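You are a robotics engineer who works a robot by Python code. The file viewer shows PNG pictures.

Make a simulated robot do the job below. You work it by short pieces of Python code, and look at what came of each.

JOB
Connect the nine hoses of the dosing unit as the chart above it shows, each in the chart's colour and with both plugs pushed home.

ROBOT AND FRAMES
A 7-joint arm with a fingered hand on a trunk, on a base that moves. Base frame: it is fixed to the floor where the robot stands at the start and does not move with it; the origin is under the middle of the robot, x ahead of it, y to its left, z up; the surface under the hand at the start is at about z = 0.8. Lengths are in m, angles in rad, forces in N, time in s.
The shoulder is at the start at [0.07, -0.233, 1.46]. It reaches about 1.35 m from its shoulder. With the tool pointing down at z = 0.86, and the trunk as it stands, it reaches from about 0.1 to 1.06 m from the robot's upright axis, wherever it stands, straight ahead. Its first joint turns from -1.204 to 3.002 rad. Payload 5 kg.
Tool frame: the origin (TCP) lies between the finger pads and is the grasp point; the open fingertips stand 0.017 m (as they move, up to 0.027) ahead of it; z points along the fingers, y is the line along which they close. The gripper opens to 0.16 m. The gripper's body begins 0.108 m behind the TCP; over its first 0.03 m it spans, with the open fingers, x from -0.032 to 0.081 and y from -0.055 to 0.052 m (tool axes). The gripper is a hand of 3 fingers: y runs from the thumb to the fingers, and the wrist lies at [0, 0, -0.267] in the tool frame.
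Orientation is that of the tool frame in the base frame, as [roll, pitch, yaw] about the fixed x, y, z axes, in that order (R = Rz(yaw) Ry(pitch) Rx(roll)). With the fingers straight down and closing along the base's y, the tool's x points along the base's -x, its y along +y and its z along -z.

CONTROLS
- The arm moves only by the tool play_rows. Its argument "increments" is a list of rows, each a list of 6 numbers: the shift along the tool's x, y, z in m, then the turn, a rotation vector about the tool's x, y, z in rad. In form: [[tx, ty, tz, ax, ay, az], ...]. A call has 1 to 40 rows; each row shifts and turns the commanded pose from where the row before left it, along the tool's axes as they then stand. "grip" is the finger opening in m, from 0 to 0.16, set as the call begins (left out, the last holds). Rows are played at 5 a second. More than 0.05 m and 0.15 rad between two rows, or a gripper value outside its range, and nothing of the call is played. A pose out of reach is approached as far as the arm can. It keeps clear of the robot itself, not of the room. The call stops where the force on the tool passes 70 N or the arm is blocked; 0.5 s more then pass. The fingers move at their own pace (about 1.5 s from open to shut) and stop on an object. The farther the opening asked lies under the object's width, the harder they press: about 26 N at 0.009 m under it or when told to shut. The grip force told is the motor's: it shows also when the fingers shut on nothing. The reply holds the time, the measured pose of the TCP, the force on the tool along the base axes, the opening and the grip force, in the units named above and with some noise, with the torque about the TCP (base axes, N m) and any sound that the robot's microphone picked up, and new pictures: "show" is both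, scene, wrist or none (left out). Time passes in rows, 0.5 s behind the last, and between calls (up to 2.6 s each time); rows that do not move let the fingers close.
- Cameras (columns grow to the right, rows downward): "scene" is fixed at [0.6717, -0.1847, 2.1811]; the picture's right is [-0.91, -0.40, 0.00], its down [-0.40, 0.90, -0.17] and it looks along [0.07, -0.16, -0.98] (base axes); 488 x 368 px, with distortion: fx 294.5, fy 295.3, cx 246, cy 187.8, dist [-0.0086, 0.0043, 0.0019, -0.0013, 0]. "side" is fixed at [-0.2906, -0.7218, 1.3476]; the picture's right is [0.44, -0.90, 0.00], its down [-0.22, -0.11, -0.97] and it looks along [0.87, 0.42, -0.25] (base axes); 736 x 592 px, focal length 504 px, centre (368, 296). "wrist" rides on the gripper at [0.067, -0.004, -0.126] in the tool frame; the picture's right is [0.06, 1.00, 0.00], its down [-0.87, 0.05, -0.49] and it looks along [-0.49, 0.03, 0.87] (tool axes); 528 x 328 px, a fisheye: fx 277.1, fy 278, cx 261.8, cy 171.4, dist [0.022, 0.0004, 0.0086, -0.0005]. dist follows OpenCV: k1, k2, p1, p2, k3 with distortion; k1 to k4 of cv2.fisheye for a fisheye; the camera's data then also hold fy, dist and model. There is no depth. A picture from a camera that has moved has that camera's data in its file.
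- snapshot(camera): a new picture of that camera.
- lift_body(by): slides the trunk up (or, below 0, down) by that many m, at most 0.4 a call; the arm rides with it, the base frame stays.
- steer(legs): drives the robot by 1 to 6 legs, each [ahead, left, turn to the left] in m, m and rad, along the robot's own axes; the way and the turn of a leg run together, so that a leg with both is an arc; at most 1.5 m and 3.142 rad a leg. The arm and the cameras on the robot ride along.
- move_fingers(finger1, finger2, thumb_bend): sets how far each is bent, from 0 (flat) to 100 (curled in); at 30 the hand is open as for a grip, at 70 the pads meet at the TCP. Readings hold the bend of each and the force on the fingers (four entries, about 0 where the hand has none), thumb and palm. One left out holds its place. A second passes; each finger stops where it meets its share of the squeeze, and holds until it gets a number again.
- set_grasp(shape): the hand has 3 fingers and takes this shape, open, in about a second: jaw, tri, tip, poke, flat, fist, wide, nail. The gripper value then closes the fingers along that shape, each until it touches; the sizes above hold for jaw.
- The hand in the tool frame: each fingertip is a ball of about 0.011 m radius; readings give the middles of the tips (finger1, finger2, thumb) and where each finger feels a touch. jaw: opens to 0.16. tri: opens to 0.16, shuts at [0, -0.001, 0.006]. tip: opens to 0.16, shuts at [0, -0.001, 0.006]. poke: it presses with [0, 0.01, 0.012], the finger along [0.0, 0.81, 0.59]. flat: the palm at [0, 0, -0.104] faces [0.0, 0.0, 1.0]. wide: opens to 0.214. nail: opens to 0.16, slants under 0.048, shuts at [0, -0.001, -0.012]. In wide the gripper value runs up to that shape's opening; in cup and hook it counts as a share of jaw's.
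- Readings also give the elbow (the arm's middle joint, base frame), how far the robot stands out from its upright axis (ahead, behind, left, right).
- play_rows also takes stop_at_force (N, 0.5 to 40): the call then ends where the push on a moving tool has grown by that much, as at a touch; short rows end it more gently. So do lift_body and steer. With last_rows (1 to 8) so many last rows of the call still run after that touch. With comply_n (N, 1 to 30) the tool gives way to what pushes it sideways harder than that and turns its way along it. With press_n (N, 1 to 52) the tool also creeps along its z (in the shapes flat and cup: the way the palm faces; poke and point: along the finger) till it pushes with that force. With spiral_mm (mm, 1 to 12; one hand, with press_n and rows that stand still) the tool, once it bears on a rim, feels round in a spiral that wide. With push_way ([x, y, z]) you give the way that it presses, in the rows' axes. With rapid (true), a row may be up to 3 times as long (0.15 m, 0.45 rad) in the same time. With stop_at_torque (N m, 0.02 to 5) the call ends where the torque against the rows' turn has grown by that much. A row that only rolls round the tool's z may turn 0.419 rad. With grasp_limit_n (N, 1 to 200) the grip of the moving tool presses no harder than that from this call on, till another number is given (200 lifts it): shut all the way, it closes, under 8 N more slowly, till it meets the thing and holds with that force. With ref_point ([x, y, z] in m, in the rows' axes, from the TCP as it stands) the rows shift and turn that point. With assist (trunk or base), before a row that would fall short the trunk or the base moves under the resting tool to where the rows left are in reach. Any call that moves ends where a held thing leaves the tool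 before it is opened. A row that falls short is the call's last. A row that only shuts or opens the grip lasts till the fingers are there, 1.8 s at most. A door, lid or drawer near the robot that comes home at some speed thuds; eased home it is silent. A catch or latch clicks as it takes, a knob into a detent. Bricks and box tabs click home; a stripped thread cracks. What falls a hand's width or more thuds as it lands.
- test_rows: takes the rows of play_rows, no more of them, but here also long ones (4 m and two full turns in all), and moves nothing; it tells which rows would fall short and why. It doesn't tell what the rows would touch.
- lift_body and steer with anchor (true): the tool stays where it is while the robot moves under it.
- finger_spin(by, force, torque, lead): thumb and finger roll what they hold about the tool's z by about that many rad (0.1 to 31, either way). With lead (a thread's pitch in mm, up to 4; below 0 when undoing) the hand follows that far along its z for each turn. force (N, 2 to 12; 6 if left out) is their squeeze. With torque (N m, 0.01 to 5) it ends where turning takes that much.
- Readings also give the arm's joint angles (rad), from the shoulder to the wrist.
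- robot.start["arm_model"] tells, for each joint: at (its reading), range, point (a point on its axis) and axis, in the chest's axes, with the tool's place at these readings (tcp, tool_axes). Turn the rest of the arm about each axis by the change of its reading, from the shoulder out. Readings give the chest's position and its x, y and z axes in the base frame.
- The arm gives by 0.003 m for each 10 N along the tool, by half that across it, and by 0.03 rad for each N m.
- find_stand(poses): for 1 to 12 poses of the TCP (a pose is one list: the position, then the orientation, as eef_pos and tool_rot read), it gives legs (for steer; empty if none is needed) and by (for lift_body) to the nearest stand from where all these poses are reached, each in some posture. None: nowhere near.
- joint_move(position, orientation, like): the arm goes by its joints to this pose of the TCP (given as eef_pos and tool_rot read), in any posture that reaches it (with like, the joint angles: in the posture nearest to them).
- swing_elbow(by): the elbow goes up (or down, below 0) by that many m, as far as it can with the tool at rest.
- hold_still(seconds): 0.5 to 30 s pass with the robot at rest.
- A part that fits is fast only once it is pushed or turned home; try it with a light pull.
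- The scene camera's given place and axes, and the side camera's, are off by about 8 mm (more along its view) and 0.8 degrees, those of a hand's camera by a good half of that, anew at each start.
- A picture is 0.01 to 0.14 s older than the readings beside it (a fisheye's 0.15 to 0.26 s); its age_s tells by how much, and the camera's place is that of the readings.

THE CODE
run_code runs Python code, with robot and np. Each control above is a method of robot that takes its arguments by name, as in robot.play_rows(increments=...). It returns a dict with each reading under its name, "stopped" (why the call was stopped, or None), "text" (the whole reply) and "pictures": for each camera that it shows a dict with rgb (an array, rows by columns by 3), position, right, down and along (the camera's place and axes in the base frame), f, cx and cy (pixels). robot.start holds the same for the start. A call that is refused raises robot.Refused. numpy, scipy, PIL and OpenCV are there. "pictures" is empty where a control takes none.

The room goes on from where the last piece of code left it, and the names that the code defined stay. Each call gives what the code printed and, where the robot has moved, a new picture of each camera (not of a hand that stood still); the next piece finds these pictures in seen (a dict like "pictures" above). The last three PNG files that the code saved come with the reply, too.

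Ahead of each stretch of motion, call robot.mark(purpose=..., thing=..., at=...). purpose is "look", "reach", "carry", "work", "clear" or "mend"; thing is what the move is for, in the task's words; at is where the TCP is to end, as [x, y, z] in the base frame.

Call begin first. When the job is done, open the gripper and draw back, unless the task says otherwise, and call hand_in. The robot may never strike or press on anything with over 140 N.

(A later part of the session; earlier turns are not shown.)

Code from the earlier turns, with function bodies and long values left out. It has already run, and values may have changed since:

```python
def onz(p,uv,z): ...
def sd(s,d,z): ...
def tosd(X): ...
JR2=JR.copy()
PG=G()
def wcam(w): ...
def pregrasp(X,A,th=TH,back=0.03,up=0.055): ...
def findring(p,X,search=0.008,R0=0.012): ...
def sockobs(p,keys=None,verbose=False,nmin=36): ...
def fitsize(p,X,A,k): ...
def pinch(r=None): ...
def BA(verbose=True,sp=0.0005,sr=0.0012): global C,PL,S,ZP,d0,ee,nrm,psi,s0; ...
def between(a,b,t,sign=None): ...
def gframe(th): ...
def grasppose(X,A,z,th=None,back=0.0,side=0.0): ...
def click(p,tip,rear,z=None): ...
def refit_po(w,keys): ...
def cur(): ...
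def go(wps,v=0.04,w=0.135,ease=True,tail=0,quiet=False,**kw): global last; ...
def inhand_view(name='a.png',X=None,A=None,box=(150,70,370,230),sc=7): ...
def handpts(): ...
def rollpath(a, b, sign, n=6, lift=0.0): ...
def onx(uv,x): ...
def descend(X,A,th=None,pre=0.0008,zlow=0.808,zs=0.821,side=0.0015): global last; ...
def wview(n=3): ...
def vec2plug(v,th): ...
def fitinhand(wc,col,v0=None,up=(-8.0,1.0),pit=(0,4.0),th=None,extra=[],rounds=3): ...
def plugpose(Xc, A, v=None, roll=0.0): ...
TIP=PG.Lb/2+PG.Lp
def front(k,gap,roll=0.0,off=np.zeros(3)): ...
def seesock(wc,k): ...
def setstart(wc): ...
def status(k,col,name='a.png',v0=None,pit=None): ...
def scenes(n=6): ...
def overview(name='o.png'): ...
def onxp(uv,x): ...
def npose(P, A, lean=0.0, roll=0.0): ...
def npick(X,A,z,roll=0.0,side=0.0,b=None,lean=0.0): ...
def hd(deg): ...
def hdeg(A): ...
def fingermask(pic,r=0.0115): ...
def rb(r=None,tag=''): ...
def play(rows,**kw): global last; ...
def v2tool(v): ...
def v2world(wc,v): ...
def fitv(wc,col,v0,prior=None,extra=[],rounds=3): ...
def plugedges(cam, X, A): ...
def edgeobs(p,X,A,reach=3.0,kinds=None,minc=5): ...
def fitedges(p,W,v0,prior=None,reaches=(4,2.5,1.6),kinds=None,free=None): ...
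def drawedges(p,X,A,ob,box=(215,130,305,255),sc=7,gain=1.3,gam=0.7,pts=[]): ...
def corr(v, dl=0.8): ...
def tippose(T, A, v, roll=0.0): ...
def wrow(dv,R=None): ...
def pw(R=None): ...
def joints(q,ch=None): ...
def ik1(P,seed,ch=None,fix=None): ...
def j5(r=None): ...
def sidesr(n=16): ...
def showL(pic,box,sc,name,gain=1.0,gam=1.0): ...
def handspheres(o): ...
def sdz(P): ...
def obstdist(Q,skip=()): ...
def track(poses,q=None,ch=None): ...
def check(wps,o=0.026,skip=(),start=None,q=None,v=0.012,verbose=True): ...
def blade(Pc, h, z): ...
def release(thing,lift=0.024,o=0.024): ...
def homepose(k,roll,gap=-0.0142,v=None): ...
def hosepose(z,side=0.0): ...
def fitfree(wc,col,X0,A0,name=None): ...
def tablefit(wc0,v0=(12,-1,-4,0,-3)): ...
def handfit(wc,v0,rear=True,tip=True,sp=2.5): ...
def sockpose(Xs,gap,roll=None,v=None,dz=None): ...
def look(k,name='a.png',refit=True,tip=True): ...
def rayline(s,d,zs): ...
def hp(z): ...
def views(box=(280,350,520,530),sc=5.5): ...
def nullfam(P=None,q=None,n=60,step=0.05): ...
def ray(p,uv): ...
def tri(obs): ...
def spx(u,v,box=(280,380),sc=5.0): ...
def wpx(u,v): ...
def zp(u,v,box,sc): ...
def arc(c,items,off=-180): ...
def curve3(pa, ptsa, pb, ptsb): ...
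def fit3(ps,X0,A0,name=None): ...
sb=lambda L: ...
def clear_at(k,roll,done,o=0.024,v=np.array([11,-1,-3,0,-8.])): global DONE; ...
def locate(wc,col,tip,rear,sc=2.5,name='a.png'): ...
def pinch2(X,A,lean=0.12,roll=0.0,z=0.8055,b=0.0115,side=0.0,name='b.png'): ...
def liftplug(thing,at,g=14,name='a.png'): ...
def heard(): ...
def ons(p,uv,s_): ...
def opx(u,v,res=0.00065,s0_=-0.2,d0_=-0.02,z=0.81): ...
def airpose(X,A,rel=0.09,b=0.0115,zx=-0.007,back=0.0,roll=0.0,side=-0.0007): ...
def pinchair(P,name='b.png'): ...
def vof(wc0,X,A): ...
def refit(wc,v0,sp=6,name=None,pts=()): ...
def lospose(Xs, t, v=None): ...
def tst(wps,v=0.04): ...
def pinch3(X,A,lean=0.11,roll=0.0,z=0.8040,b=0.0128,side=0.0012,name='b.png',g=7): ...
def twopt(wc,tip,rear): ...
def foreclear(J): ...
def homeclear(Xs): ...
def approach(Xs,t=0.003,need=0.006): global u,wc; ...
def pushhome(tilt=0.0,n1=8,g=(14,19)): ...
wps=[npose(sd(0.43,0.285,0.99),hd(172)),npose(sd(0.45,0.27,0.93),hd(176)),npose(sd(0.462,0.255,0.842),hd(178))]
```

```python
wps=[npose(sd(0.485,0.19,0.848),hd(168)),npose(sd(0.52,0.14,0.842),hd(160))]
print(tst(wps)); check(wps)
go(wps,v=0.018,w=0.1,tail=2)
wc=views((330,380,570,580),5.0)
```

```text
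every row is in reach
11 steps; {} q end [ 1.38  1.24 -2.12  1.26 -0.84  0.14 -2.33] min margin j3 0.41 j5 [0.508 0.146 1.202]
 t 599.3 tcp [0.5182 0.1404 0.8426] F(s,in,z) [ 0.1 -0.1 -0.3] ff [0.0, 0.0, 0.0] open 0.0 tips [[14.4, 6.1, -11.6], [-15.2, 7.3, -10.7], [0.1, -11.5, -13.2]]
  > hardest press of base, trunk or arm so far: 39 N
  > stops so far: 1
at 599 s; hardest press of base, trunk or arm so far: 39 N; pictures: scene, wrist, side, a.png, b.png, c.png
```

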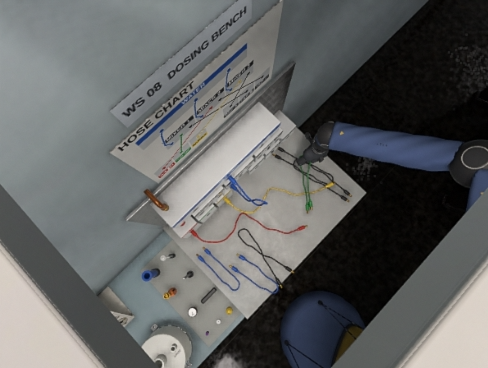

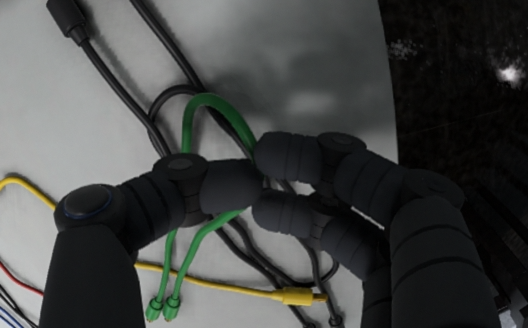

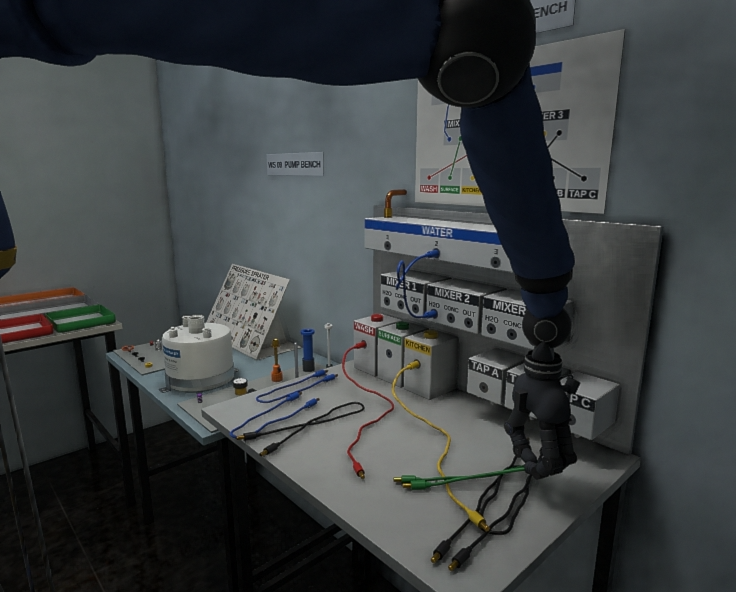

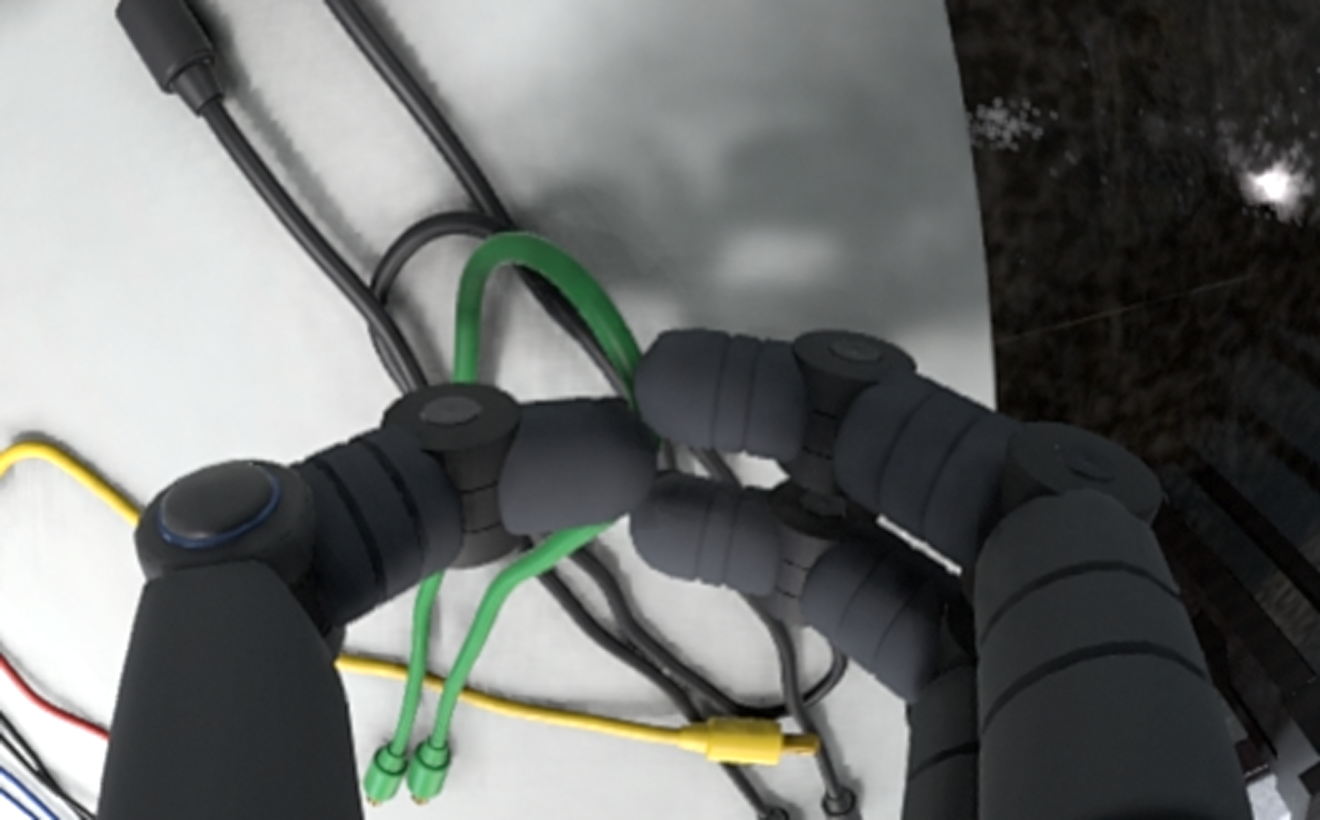

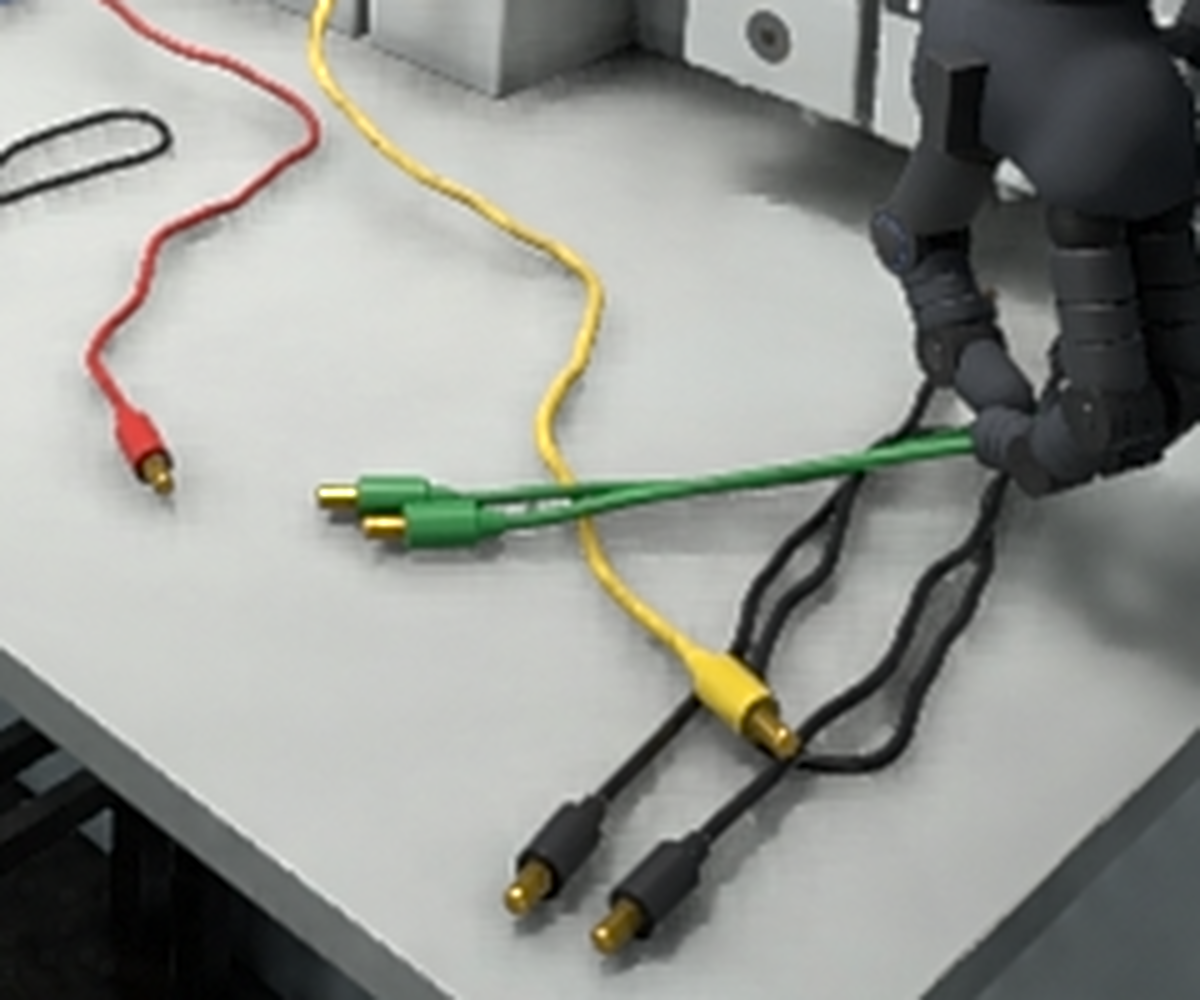

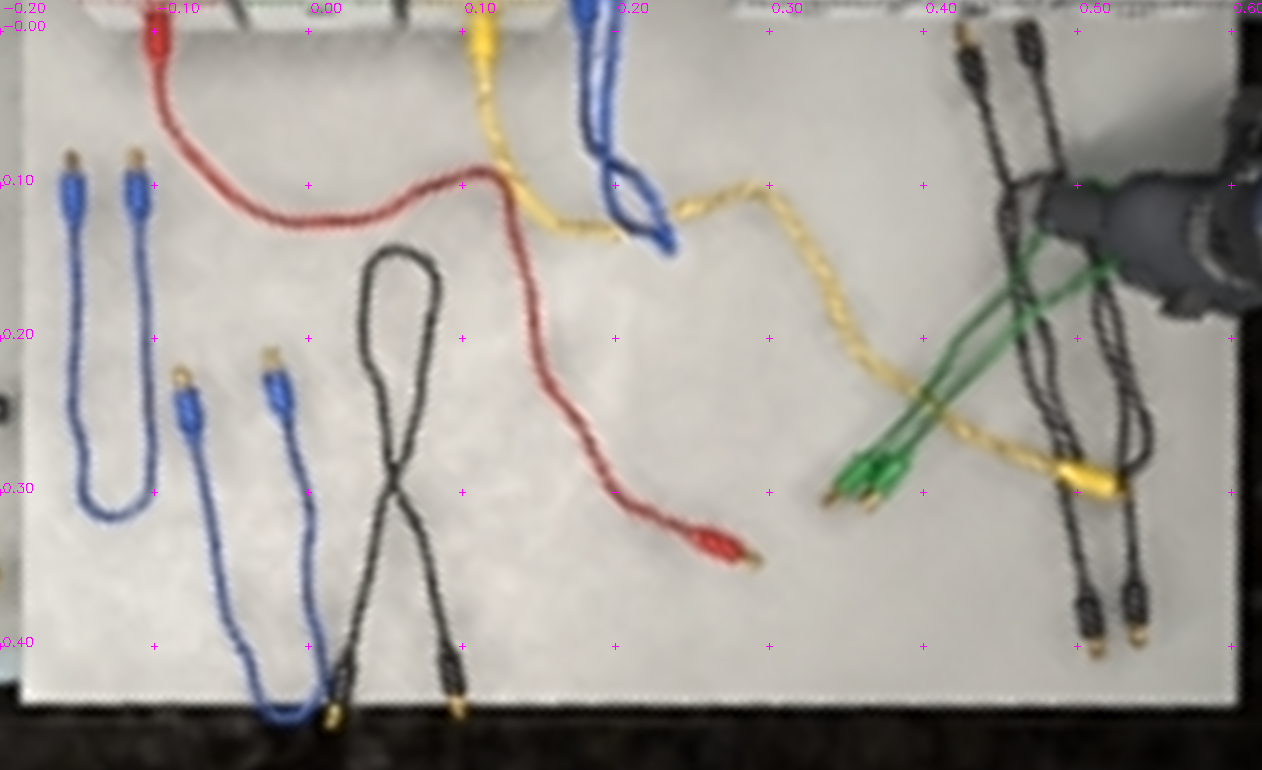

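```python
wps=[npose(sd(0.545,0.143,0.842),hd(178)),npose(sd(0.562,0.155,0.836),hd(193))]
print(tst(wps)); check(wps); print(JR2[6])
robot.mark(purpose='mend',thing='green hose',at=[float(v) for v in wps[-1][0]])
go(wps,v=0.012,w=0.08,tail=2)
wc=views((330,380,570,580),5.0)
```

```text
every row is in reach
6 steps; {} q end [ 1.42  1.27 -2.23  1.24 -0.79  0.19 -2.93] min margin j7 0.07 j5 [0.546 0.163 1.195]
[-3.002  3.002]
 t 601.8 tcp [0.5638 0.1556 0.8363] F(s,in,z) [ 0.2 -0.1 -0.1] ff [0.0, 0.1, 0.1] open 0.0 tips [[14.4, 6.1, -11.6], [-15.1, 6.0, -11.1], [0.1, -11.5, -13.2]]
  > hardest press of base, trunk or arm so far: 39 N
  > stops so far: 1
at 602 s; hardest press of base, trunk or arm so far: 39 N; pictures: scene, wrist, side, a.png, b.png, c.png
```

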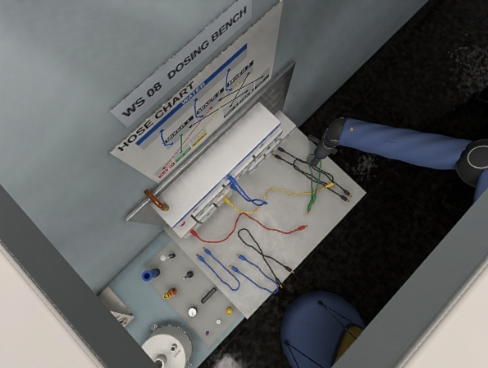

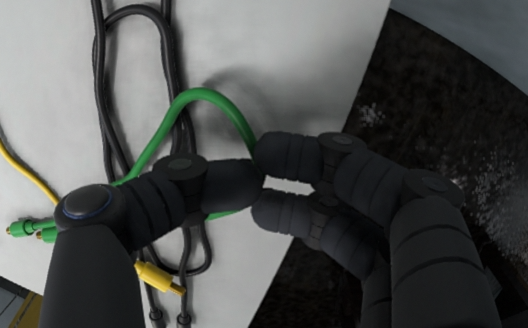

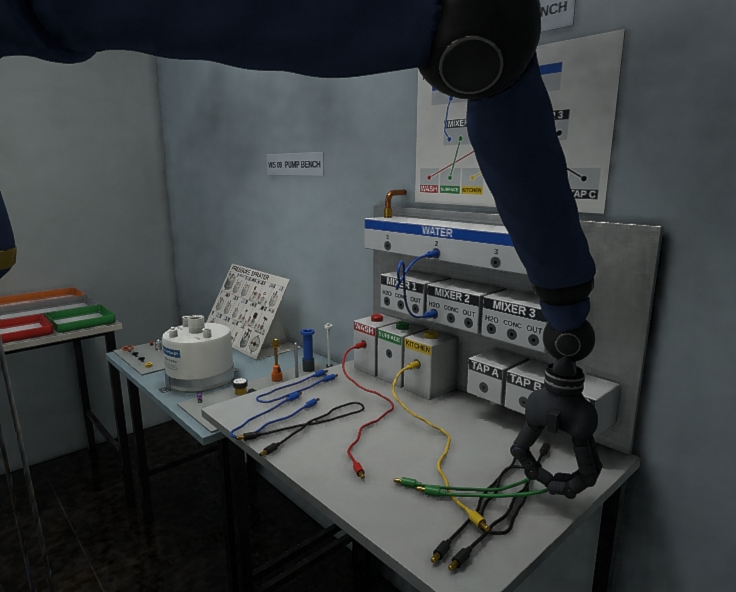

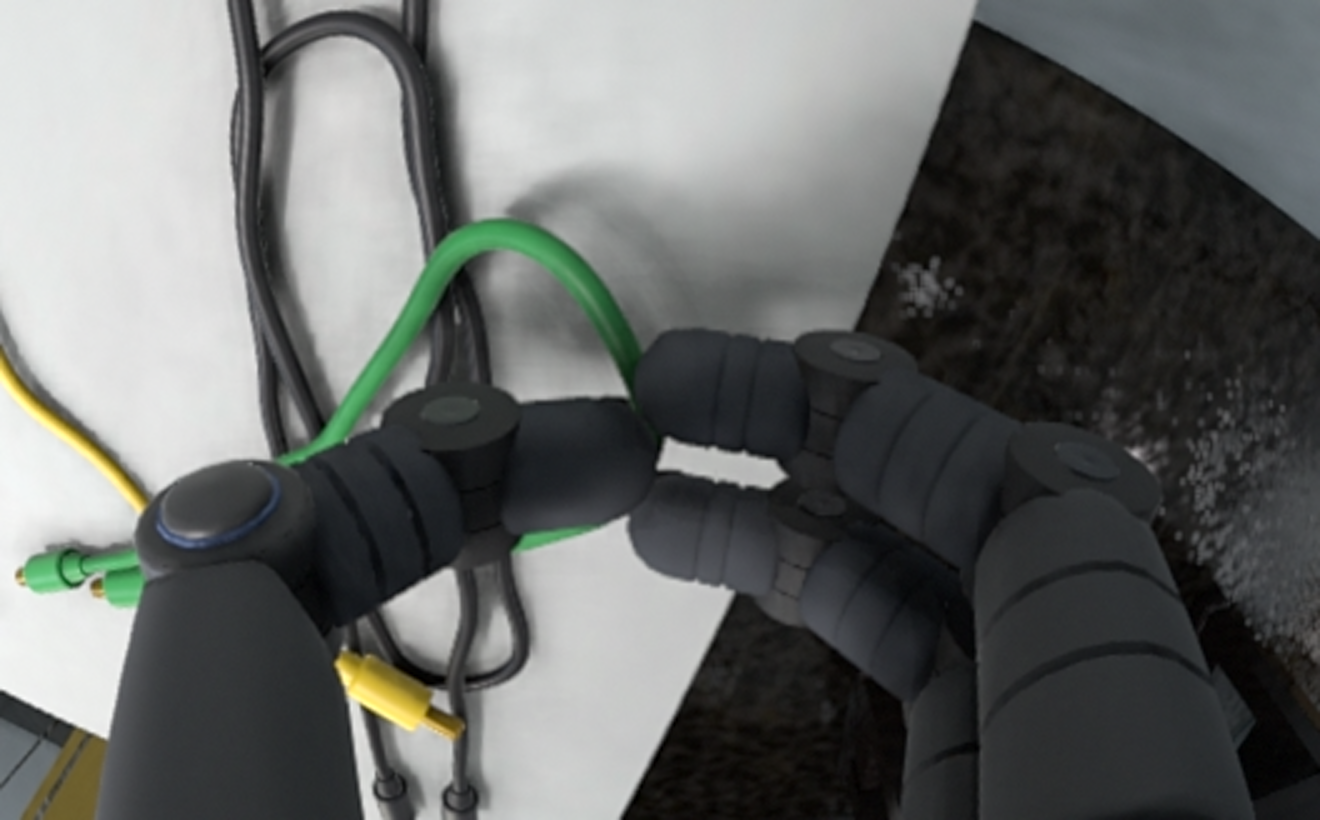

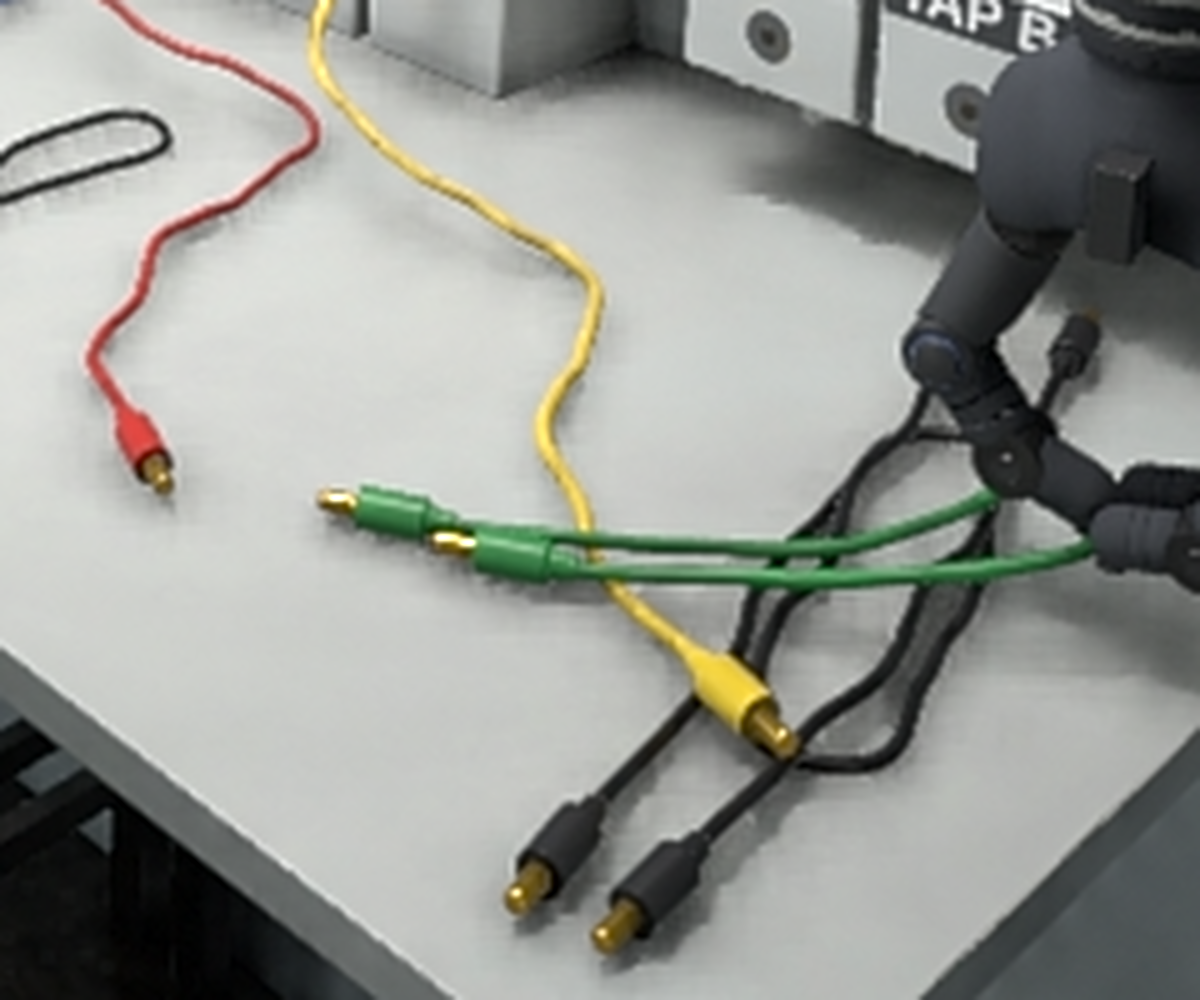

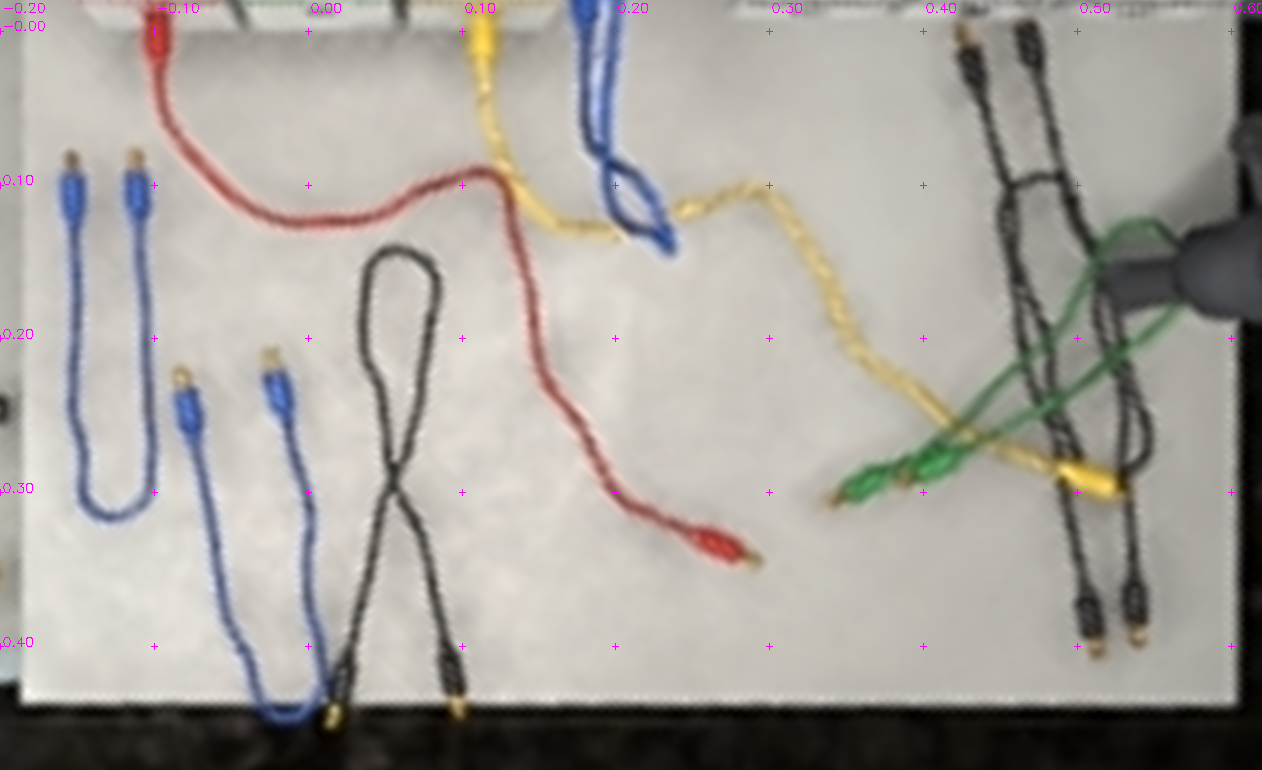

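```python
sv=sidesr(12)
def spx(u,v,box=(330,380),sc=5.0): return (box[0]+(u+.5)/sc-.5,box[1]+(v+.5)/sc-.5)
for nm,p in dict(G2t=(318,499),G2r=(455,520),G1t=(430,541),G1r=(582,570),R2t=(165,487),R2r=(122,412)).items(): print(nm,tosd(onz(sv,spx(*p),ZP)))
wc=wview(6)
for nm,p in dict(G2t=(16,576),G2r=(95,565),G1t=(91,588)).items(): print(nm,tosd(onz(wc,wpx(*p),ZP)))
print(TIP,vars(PG))
showL(sv,(385,465,465,510),15,'b.png',1.5,0.85)
```

```text
G2t [0.3384 0.3104 0.8085]
G2r [0.3804 0.2829 0.8085]
G1t [0.3828 0.2988 0.8085]
G1r [0.4295 0.2717 0.8085]
R2t [0.2956 0.3469 0.8085]
R2r [0.2478 0.3264 0.8085]
G2t [0.3322 0.3106 0.8085]
G2r [0.3855 0.2822 0.8085]
G1t [0.3792 0.297  0.8085]
0.0266 {'Lb': 0.0248, 'rb': 0.0075, 'Lp': 0.0142, 'rp': 0.0037, 'Lr': 0.0105, 'rr': (0.0052, 0.0037), 'tc': 0.0008}
at 602 s; hardest press of base, trunk or arm so far: 39 N; pictures: b.png
```

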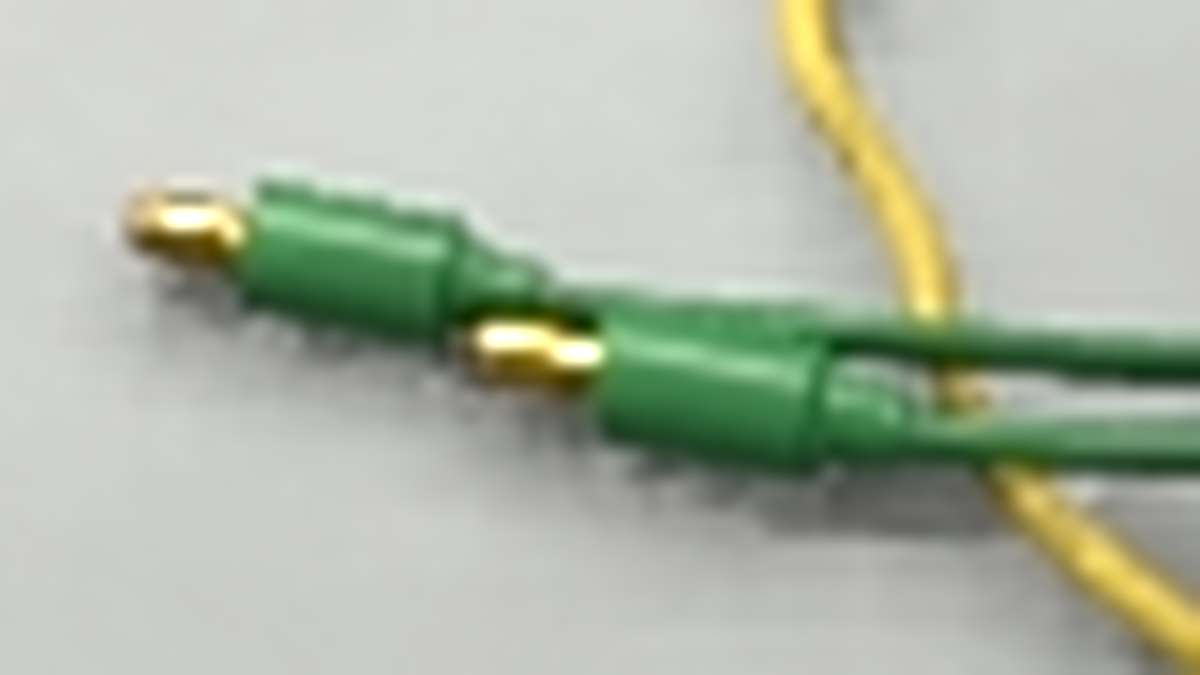

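```python
wps=[npose(sd(0.555,0.205,0.915),hd(188)),npose(sd(0.508,0.28,0.988),hd(180))]
print(tst(wps)); check(wps)
robot.mark(purpose='mend',thing='green hose',at=[float(v) for v in sd(0.59,0.23,0.835)])
go(wps,v=0.02,w=0.08,tail=3)
wc=views((330,380,570,580),5.0)
```

```text
every row is in reach
18 steps; {} q end [ 1.68  1.61 -2.09  1.77 -1.17 -0.09 -2.63] min margin j7 0.08 j5 [0.515 0.276 1.349]
 t 605.1 tcp [0.5075 0.2812 0.9876] F(s,in,z) [-0.2 -0.3 -0.1] ff [0.1, 0.0, 0.0] open 0.0 tips [[14.4, 6.1, -11.6], [-15.0, 7.5, -11.5], [0.1, -11.5, -13.2]]
  > hardest press of base, trunk or arm so far: 39 N
  > stops so far: 1
at 606 s; hardest press of base, trunk or arm so far: 39 N; pictures: scene, wrist, side, a.png, b.png, c.png
```

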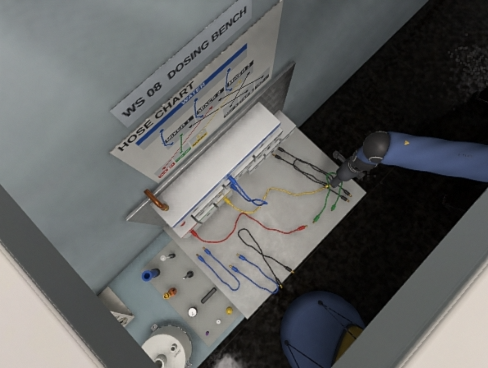

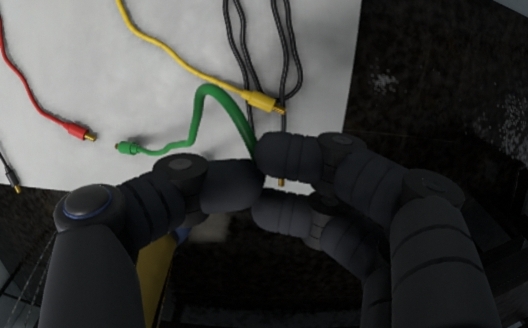

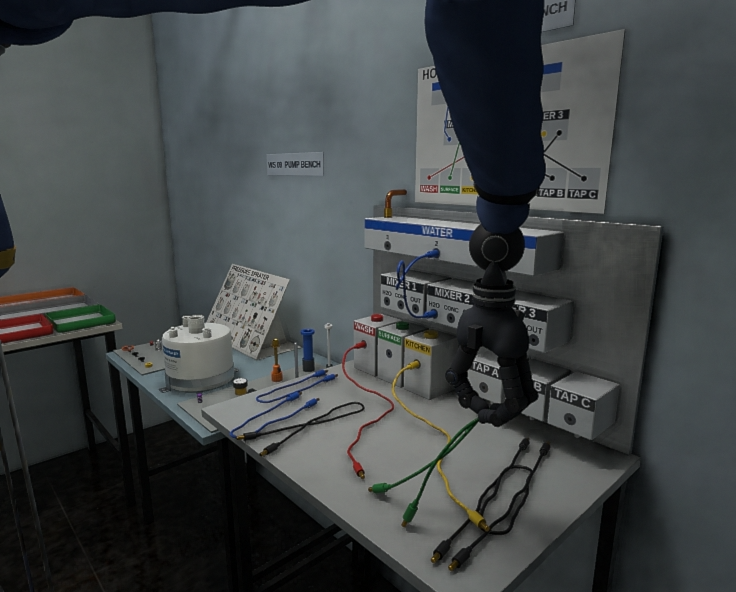

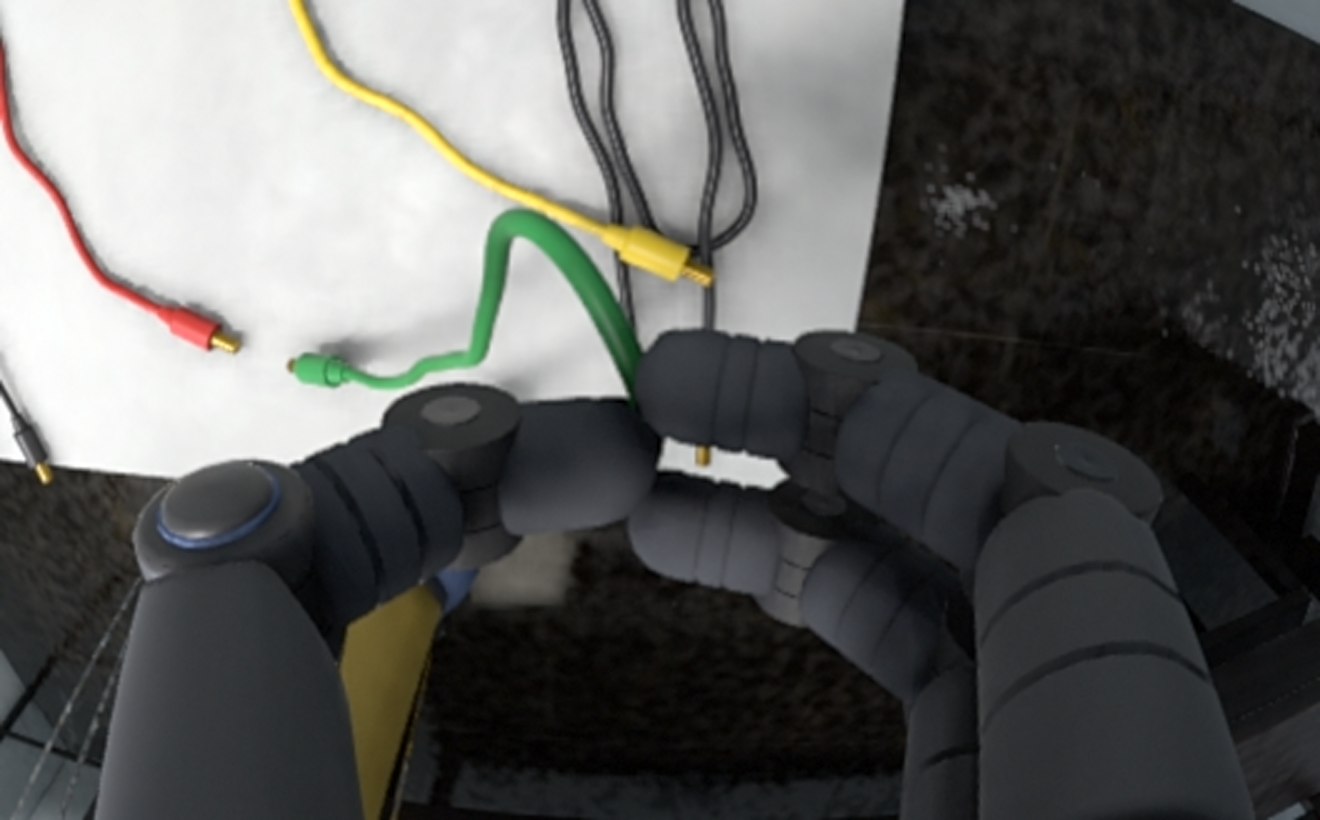

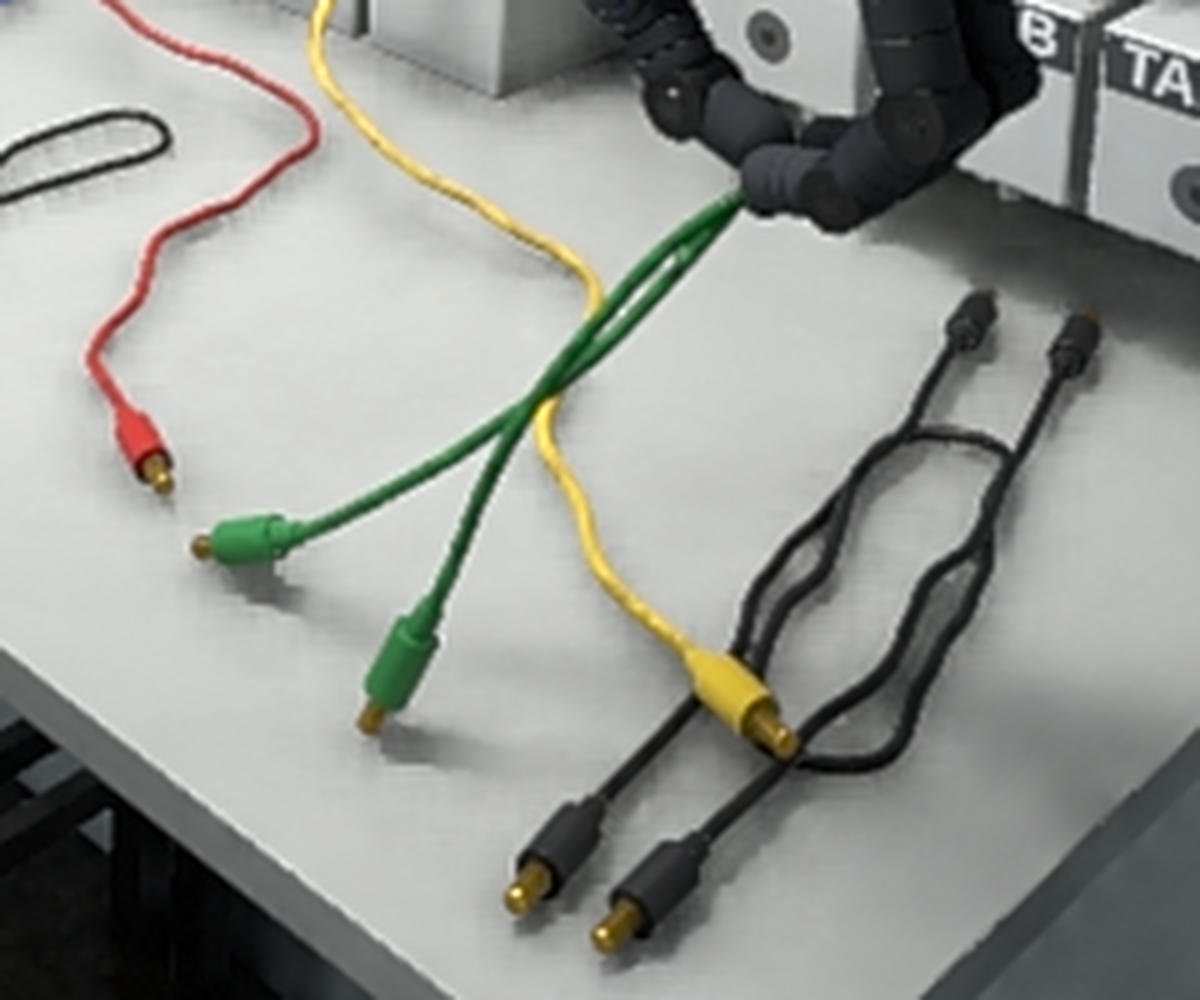

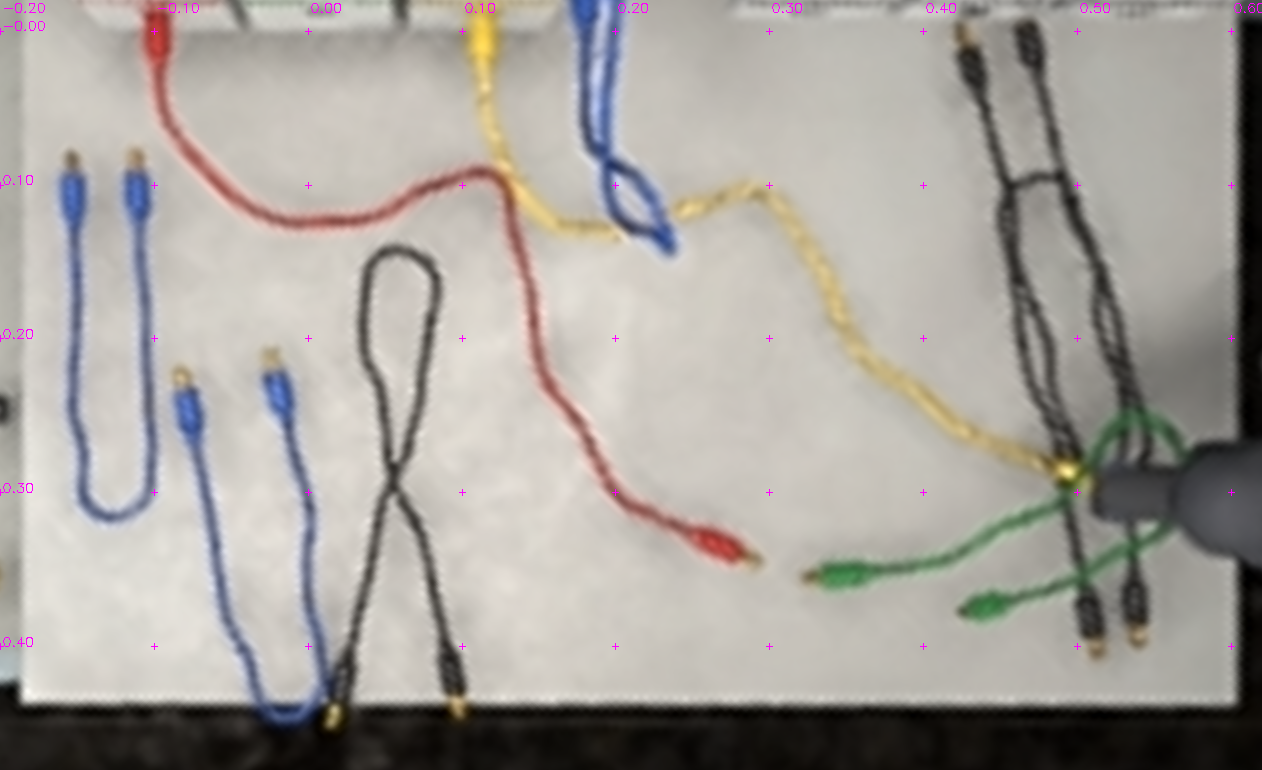

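```python
wps=[npose(sd(0.533,0.23,0.92),hd(186)),npose(sd(0.55,0.206,0.838),hd(190))]
print(tst(wps)); check(wps)
go(wps,v=0.018,w=0.08,tail=2)
wc=views((330,380,570,580),5.0)
```

```text
every row is in reach
15 steps; {} q end [ 1.4   1.35 -2.17  1.39 -0.8   0.09 -2.86] min margin j7 0.14 j5 [0.543 0.21  1.199]
 t 609.1 tcp [0.5497 0.2053 0.8385] F(s,in,z) [-0.6  0.2 -0.5] ff [0.1, 0.0, 0.1] open 0.0 tips [[14.4, 6.1, -11.6], [-15.1, 5.6, -11.1], [0.1, -11.5, -13.2]]
  > hardest press of base, trunk or arm so far: 39 N
  > stops so far: 1
at 609 s; hardest press of base, trunk or arm so far: 39 N; pictures: scene, wrist, side, a.png, b.png, c.png
```

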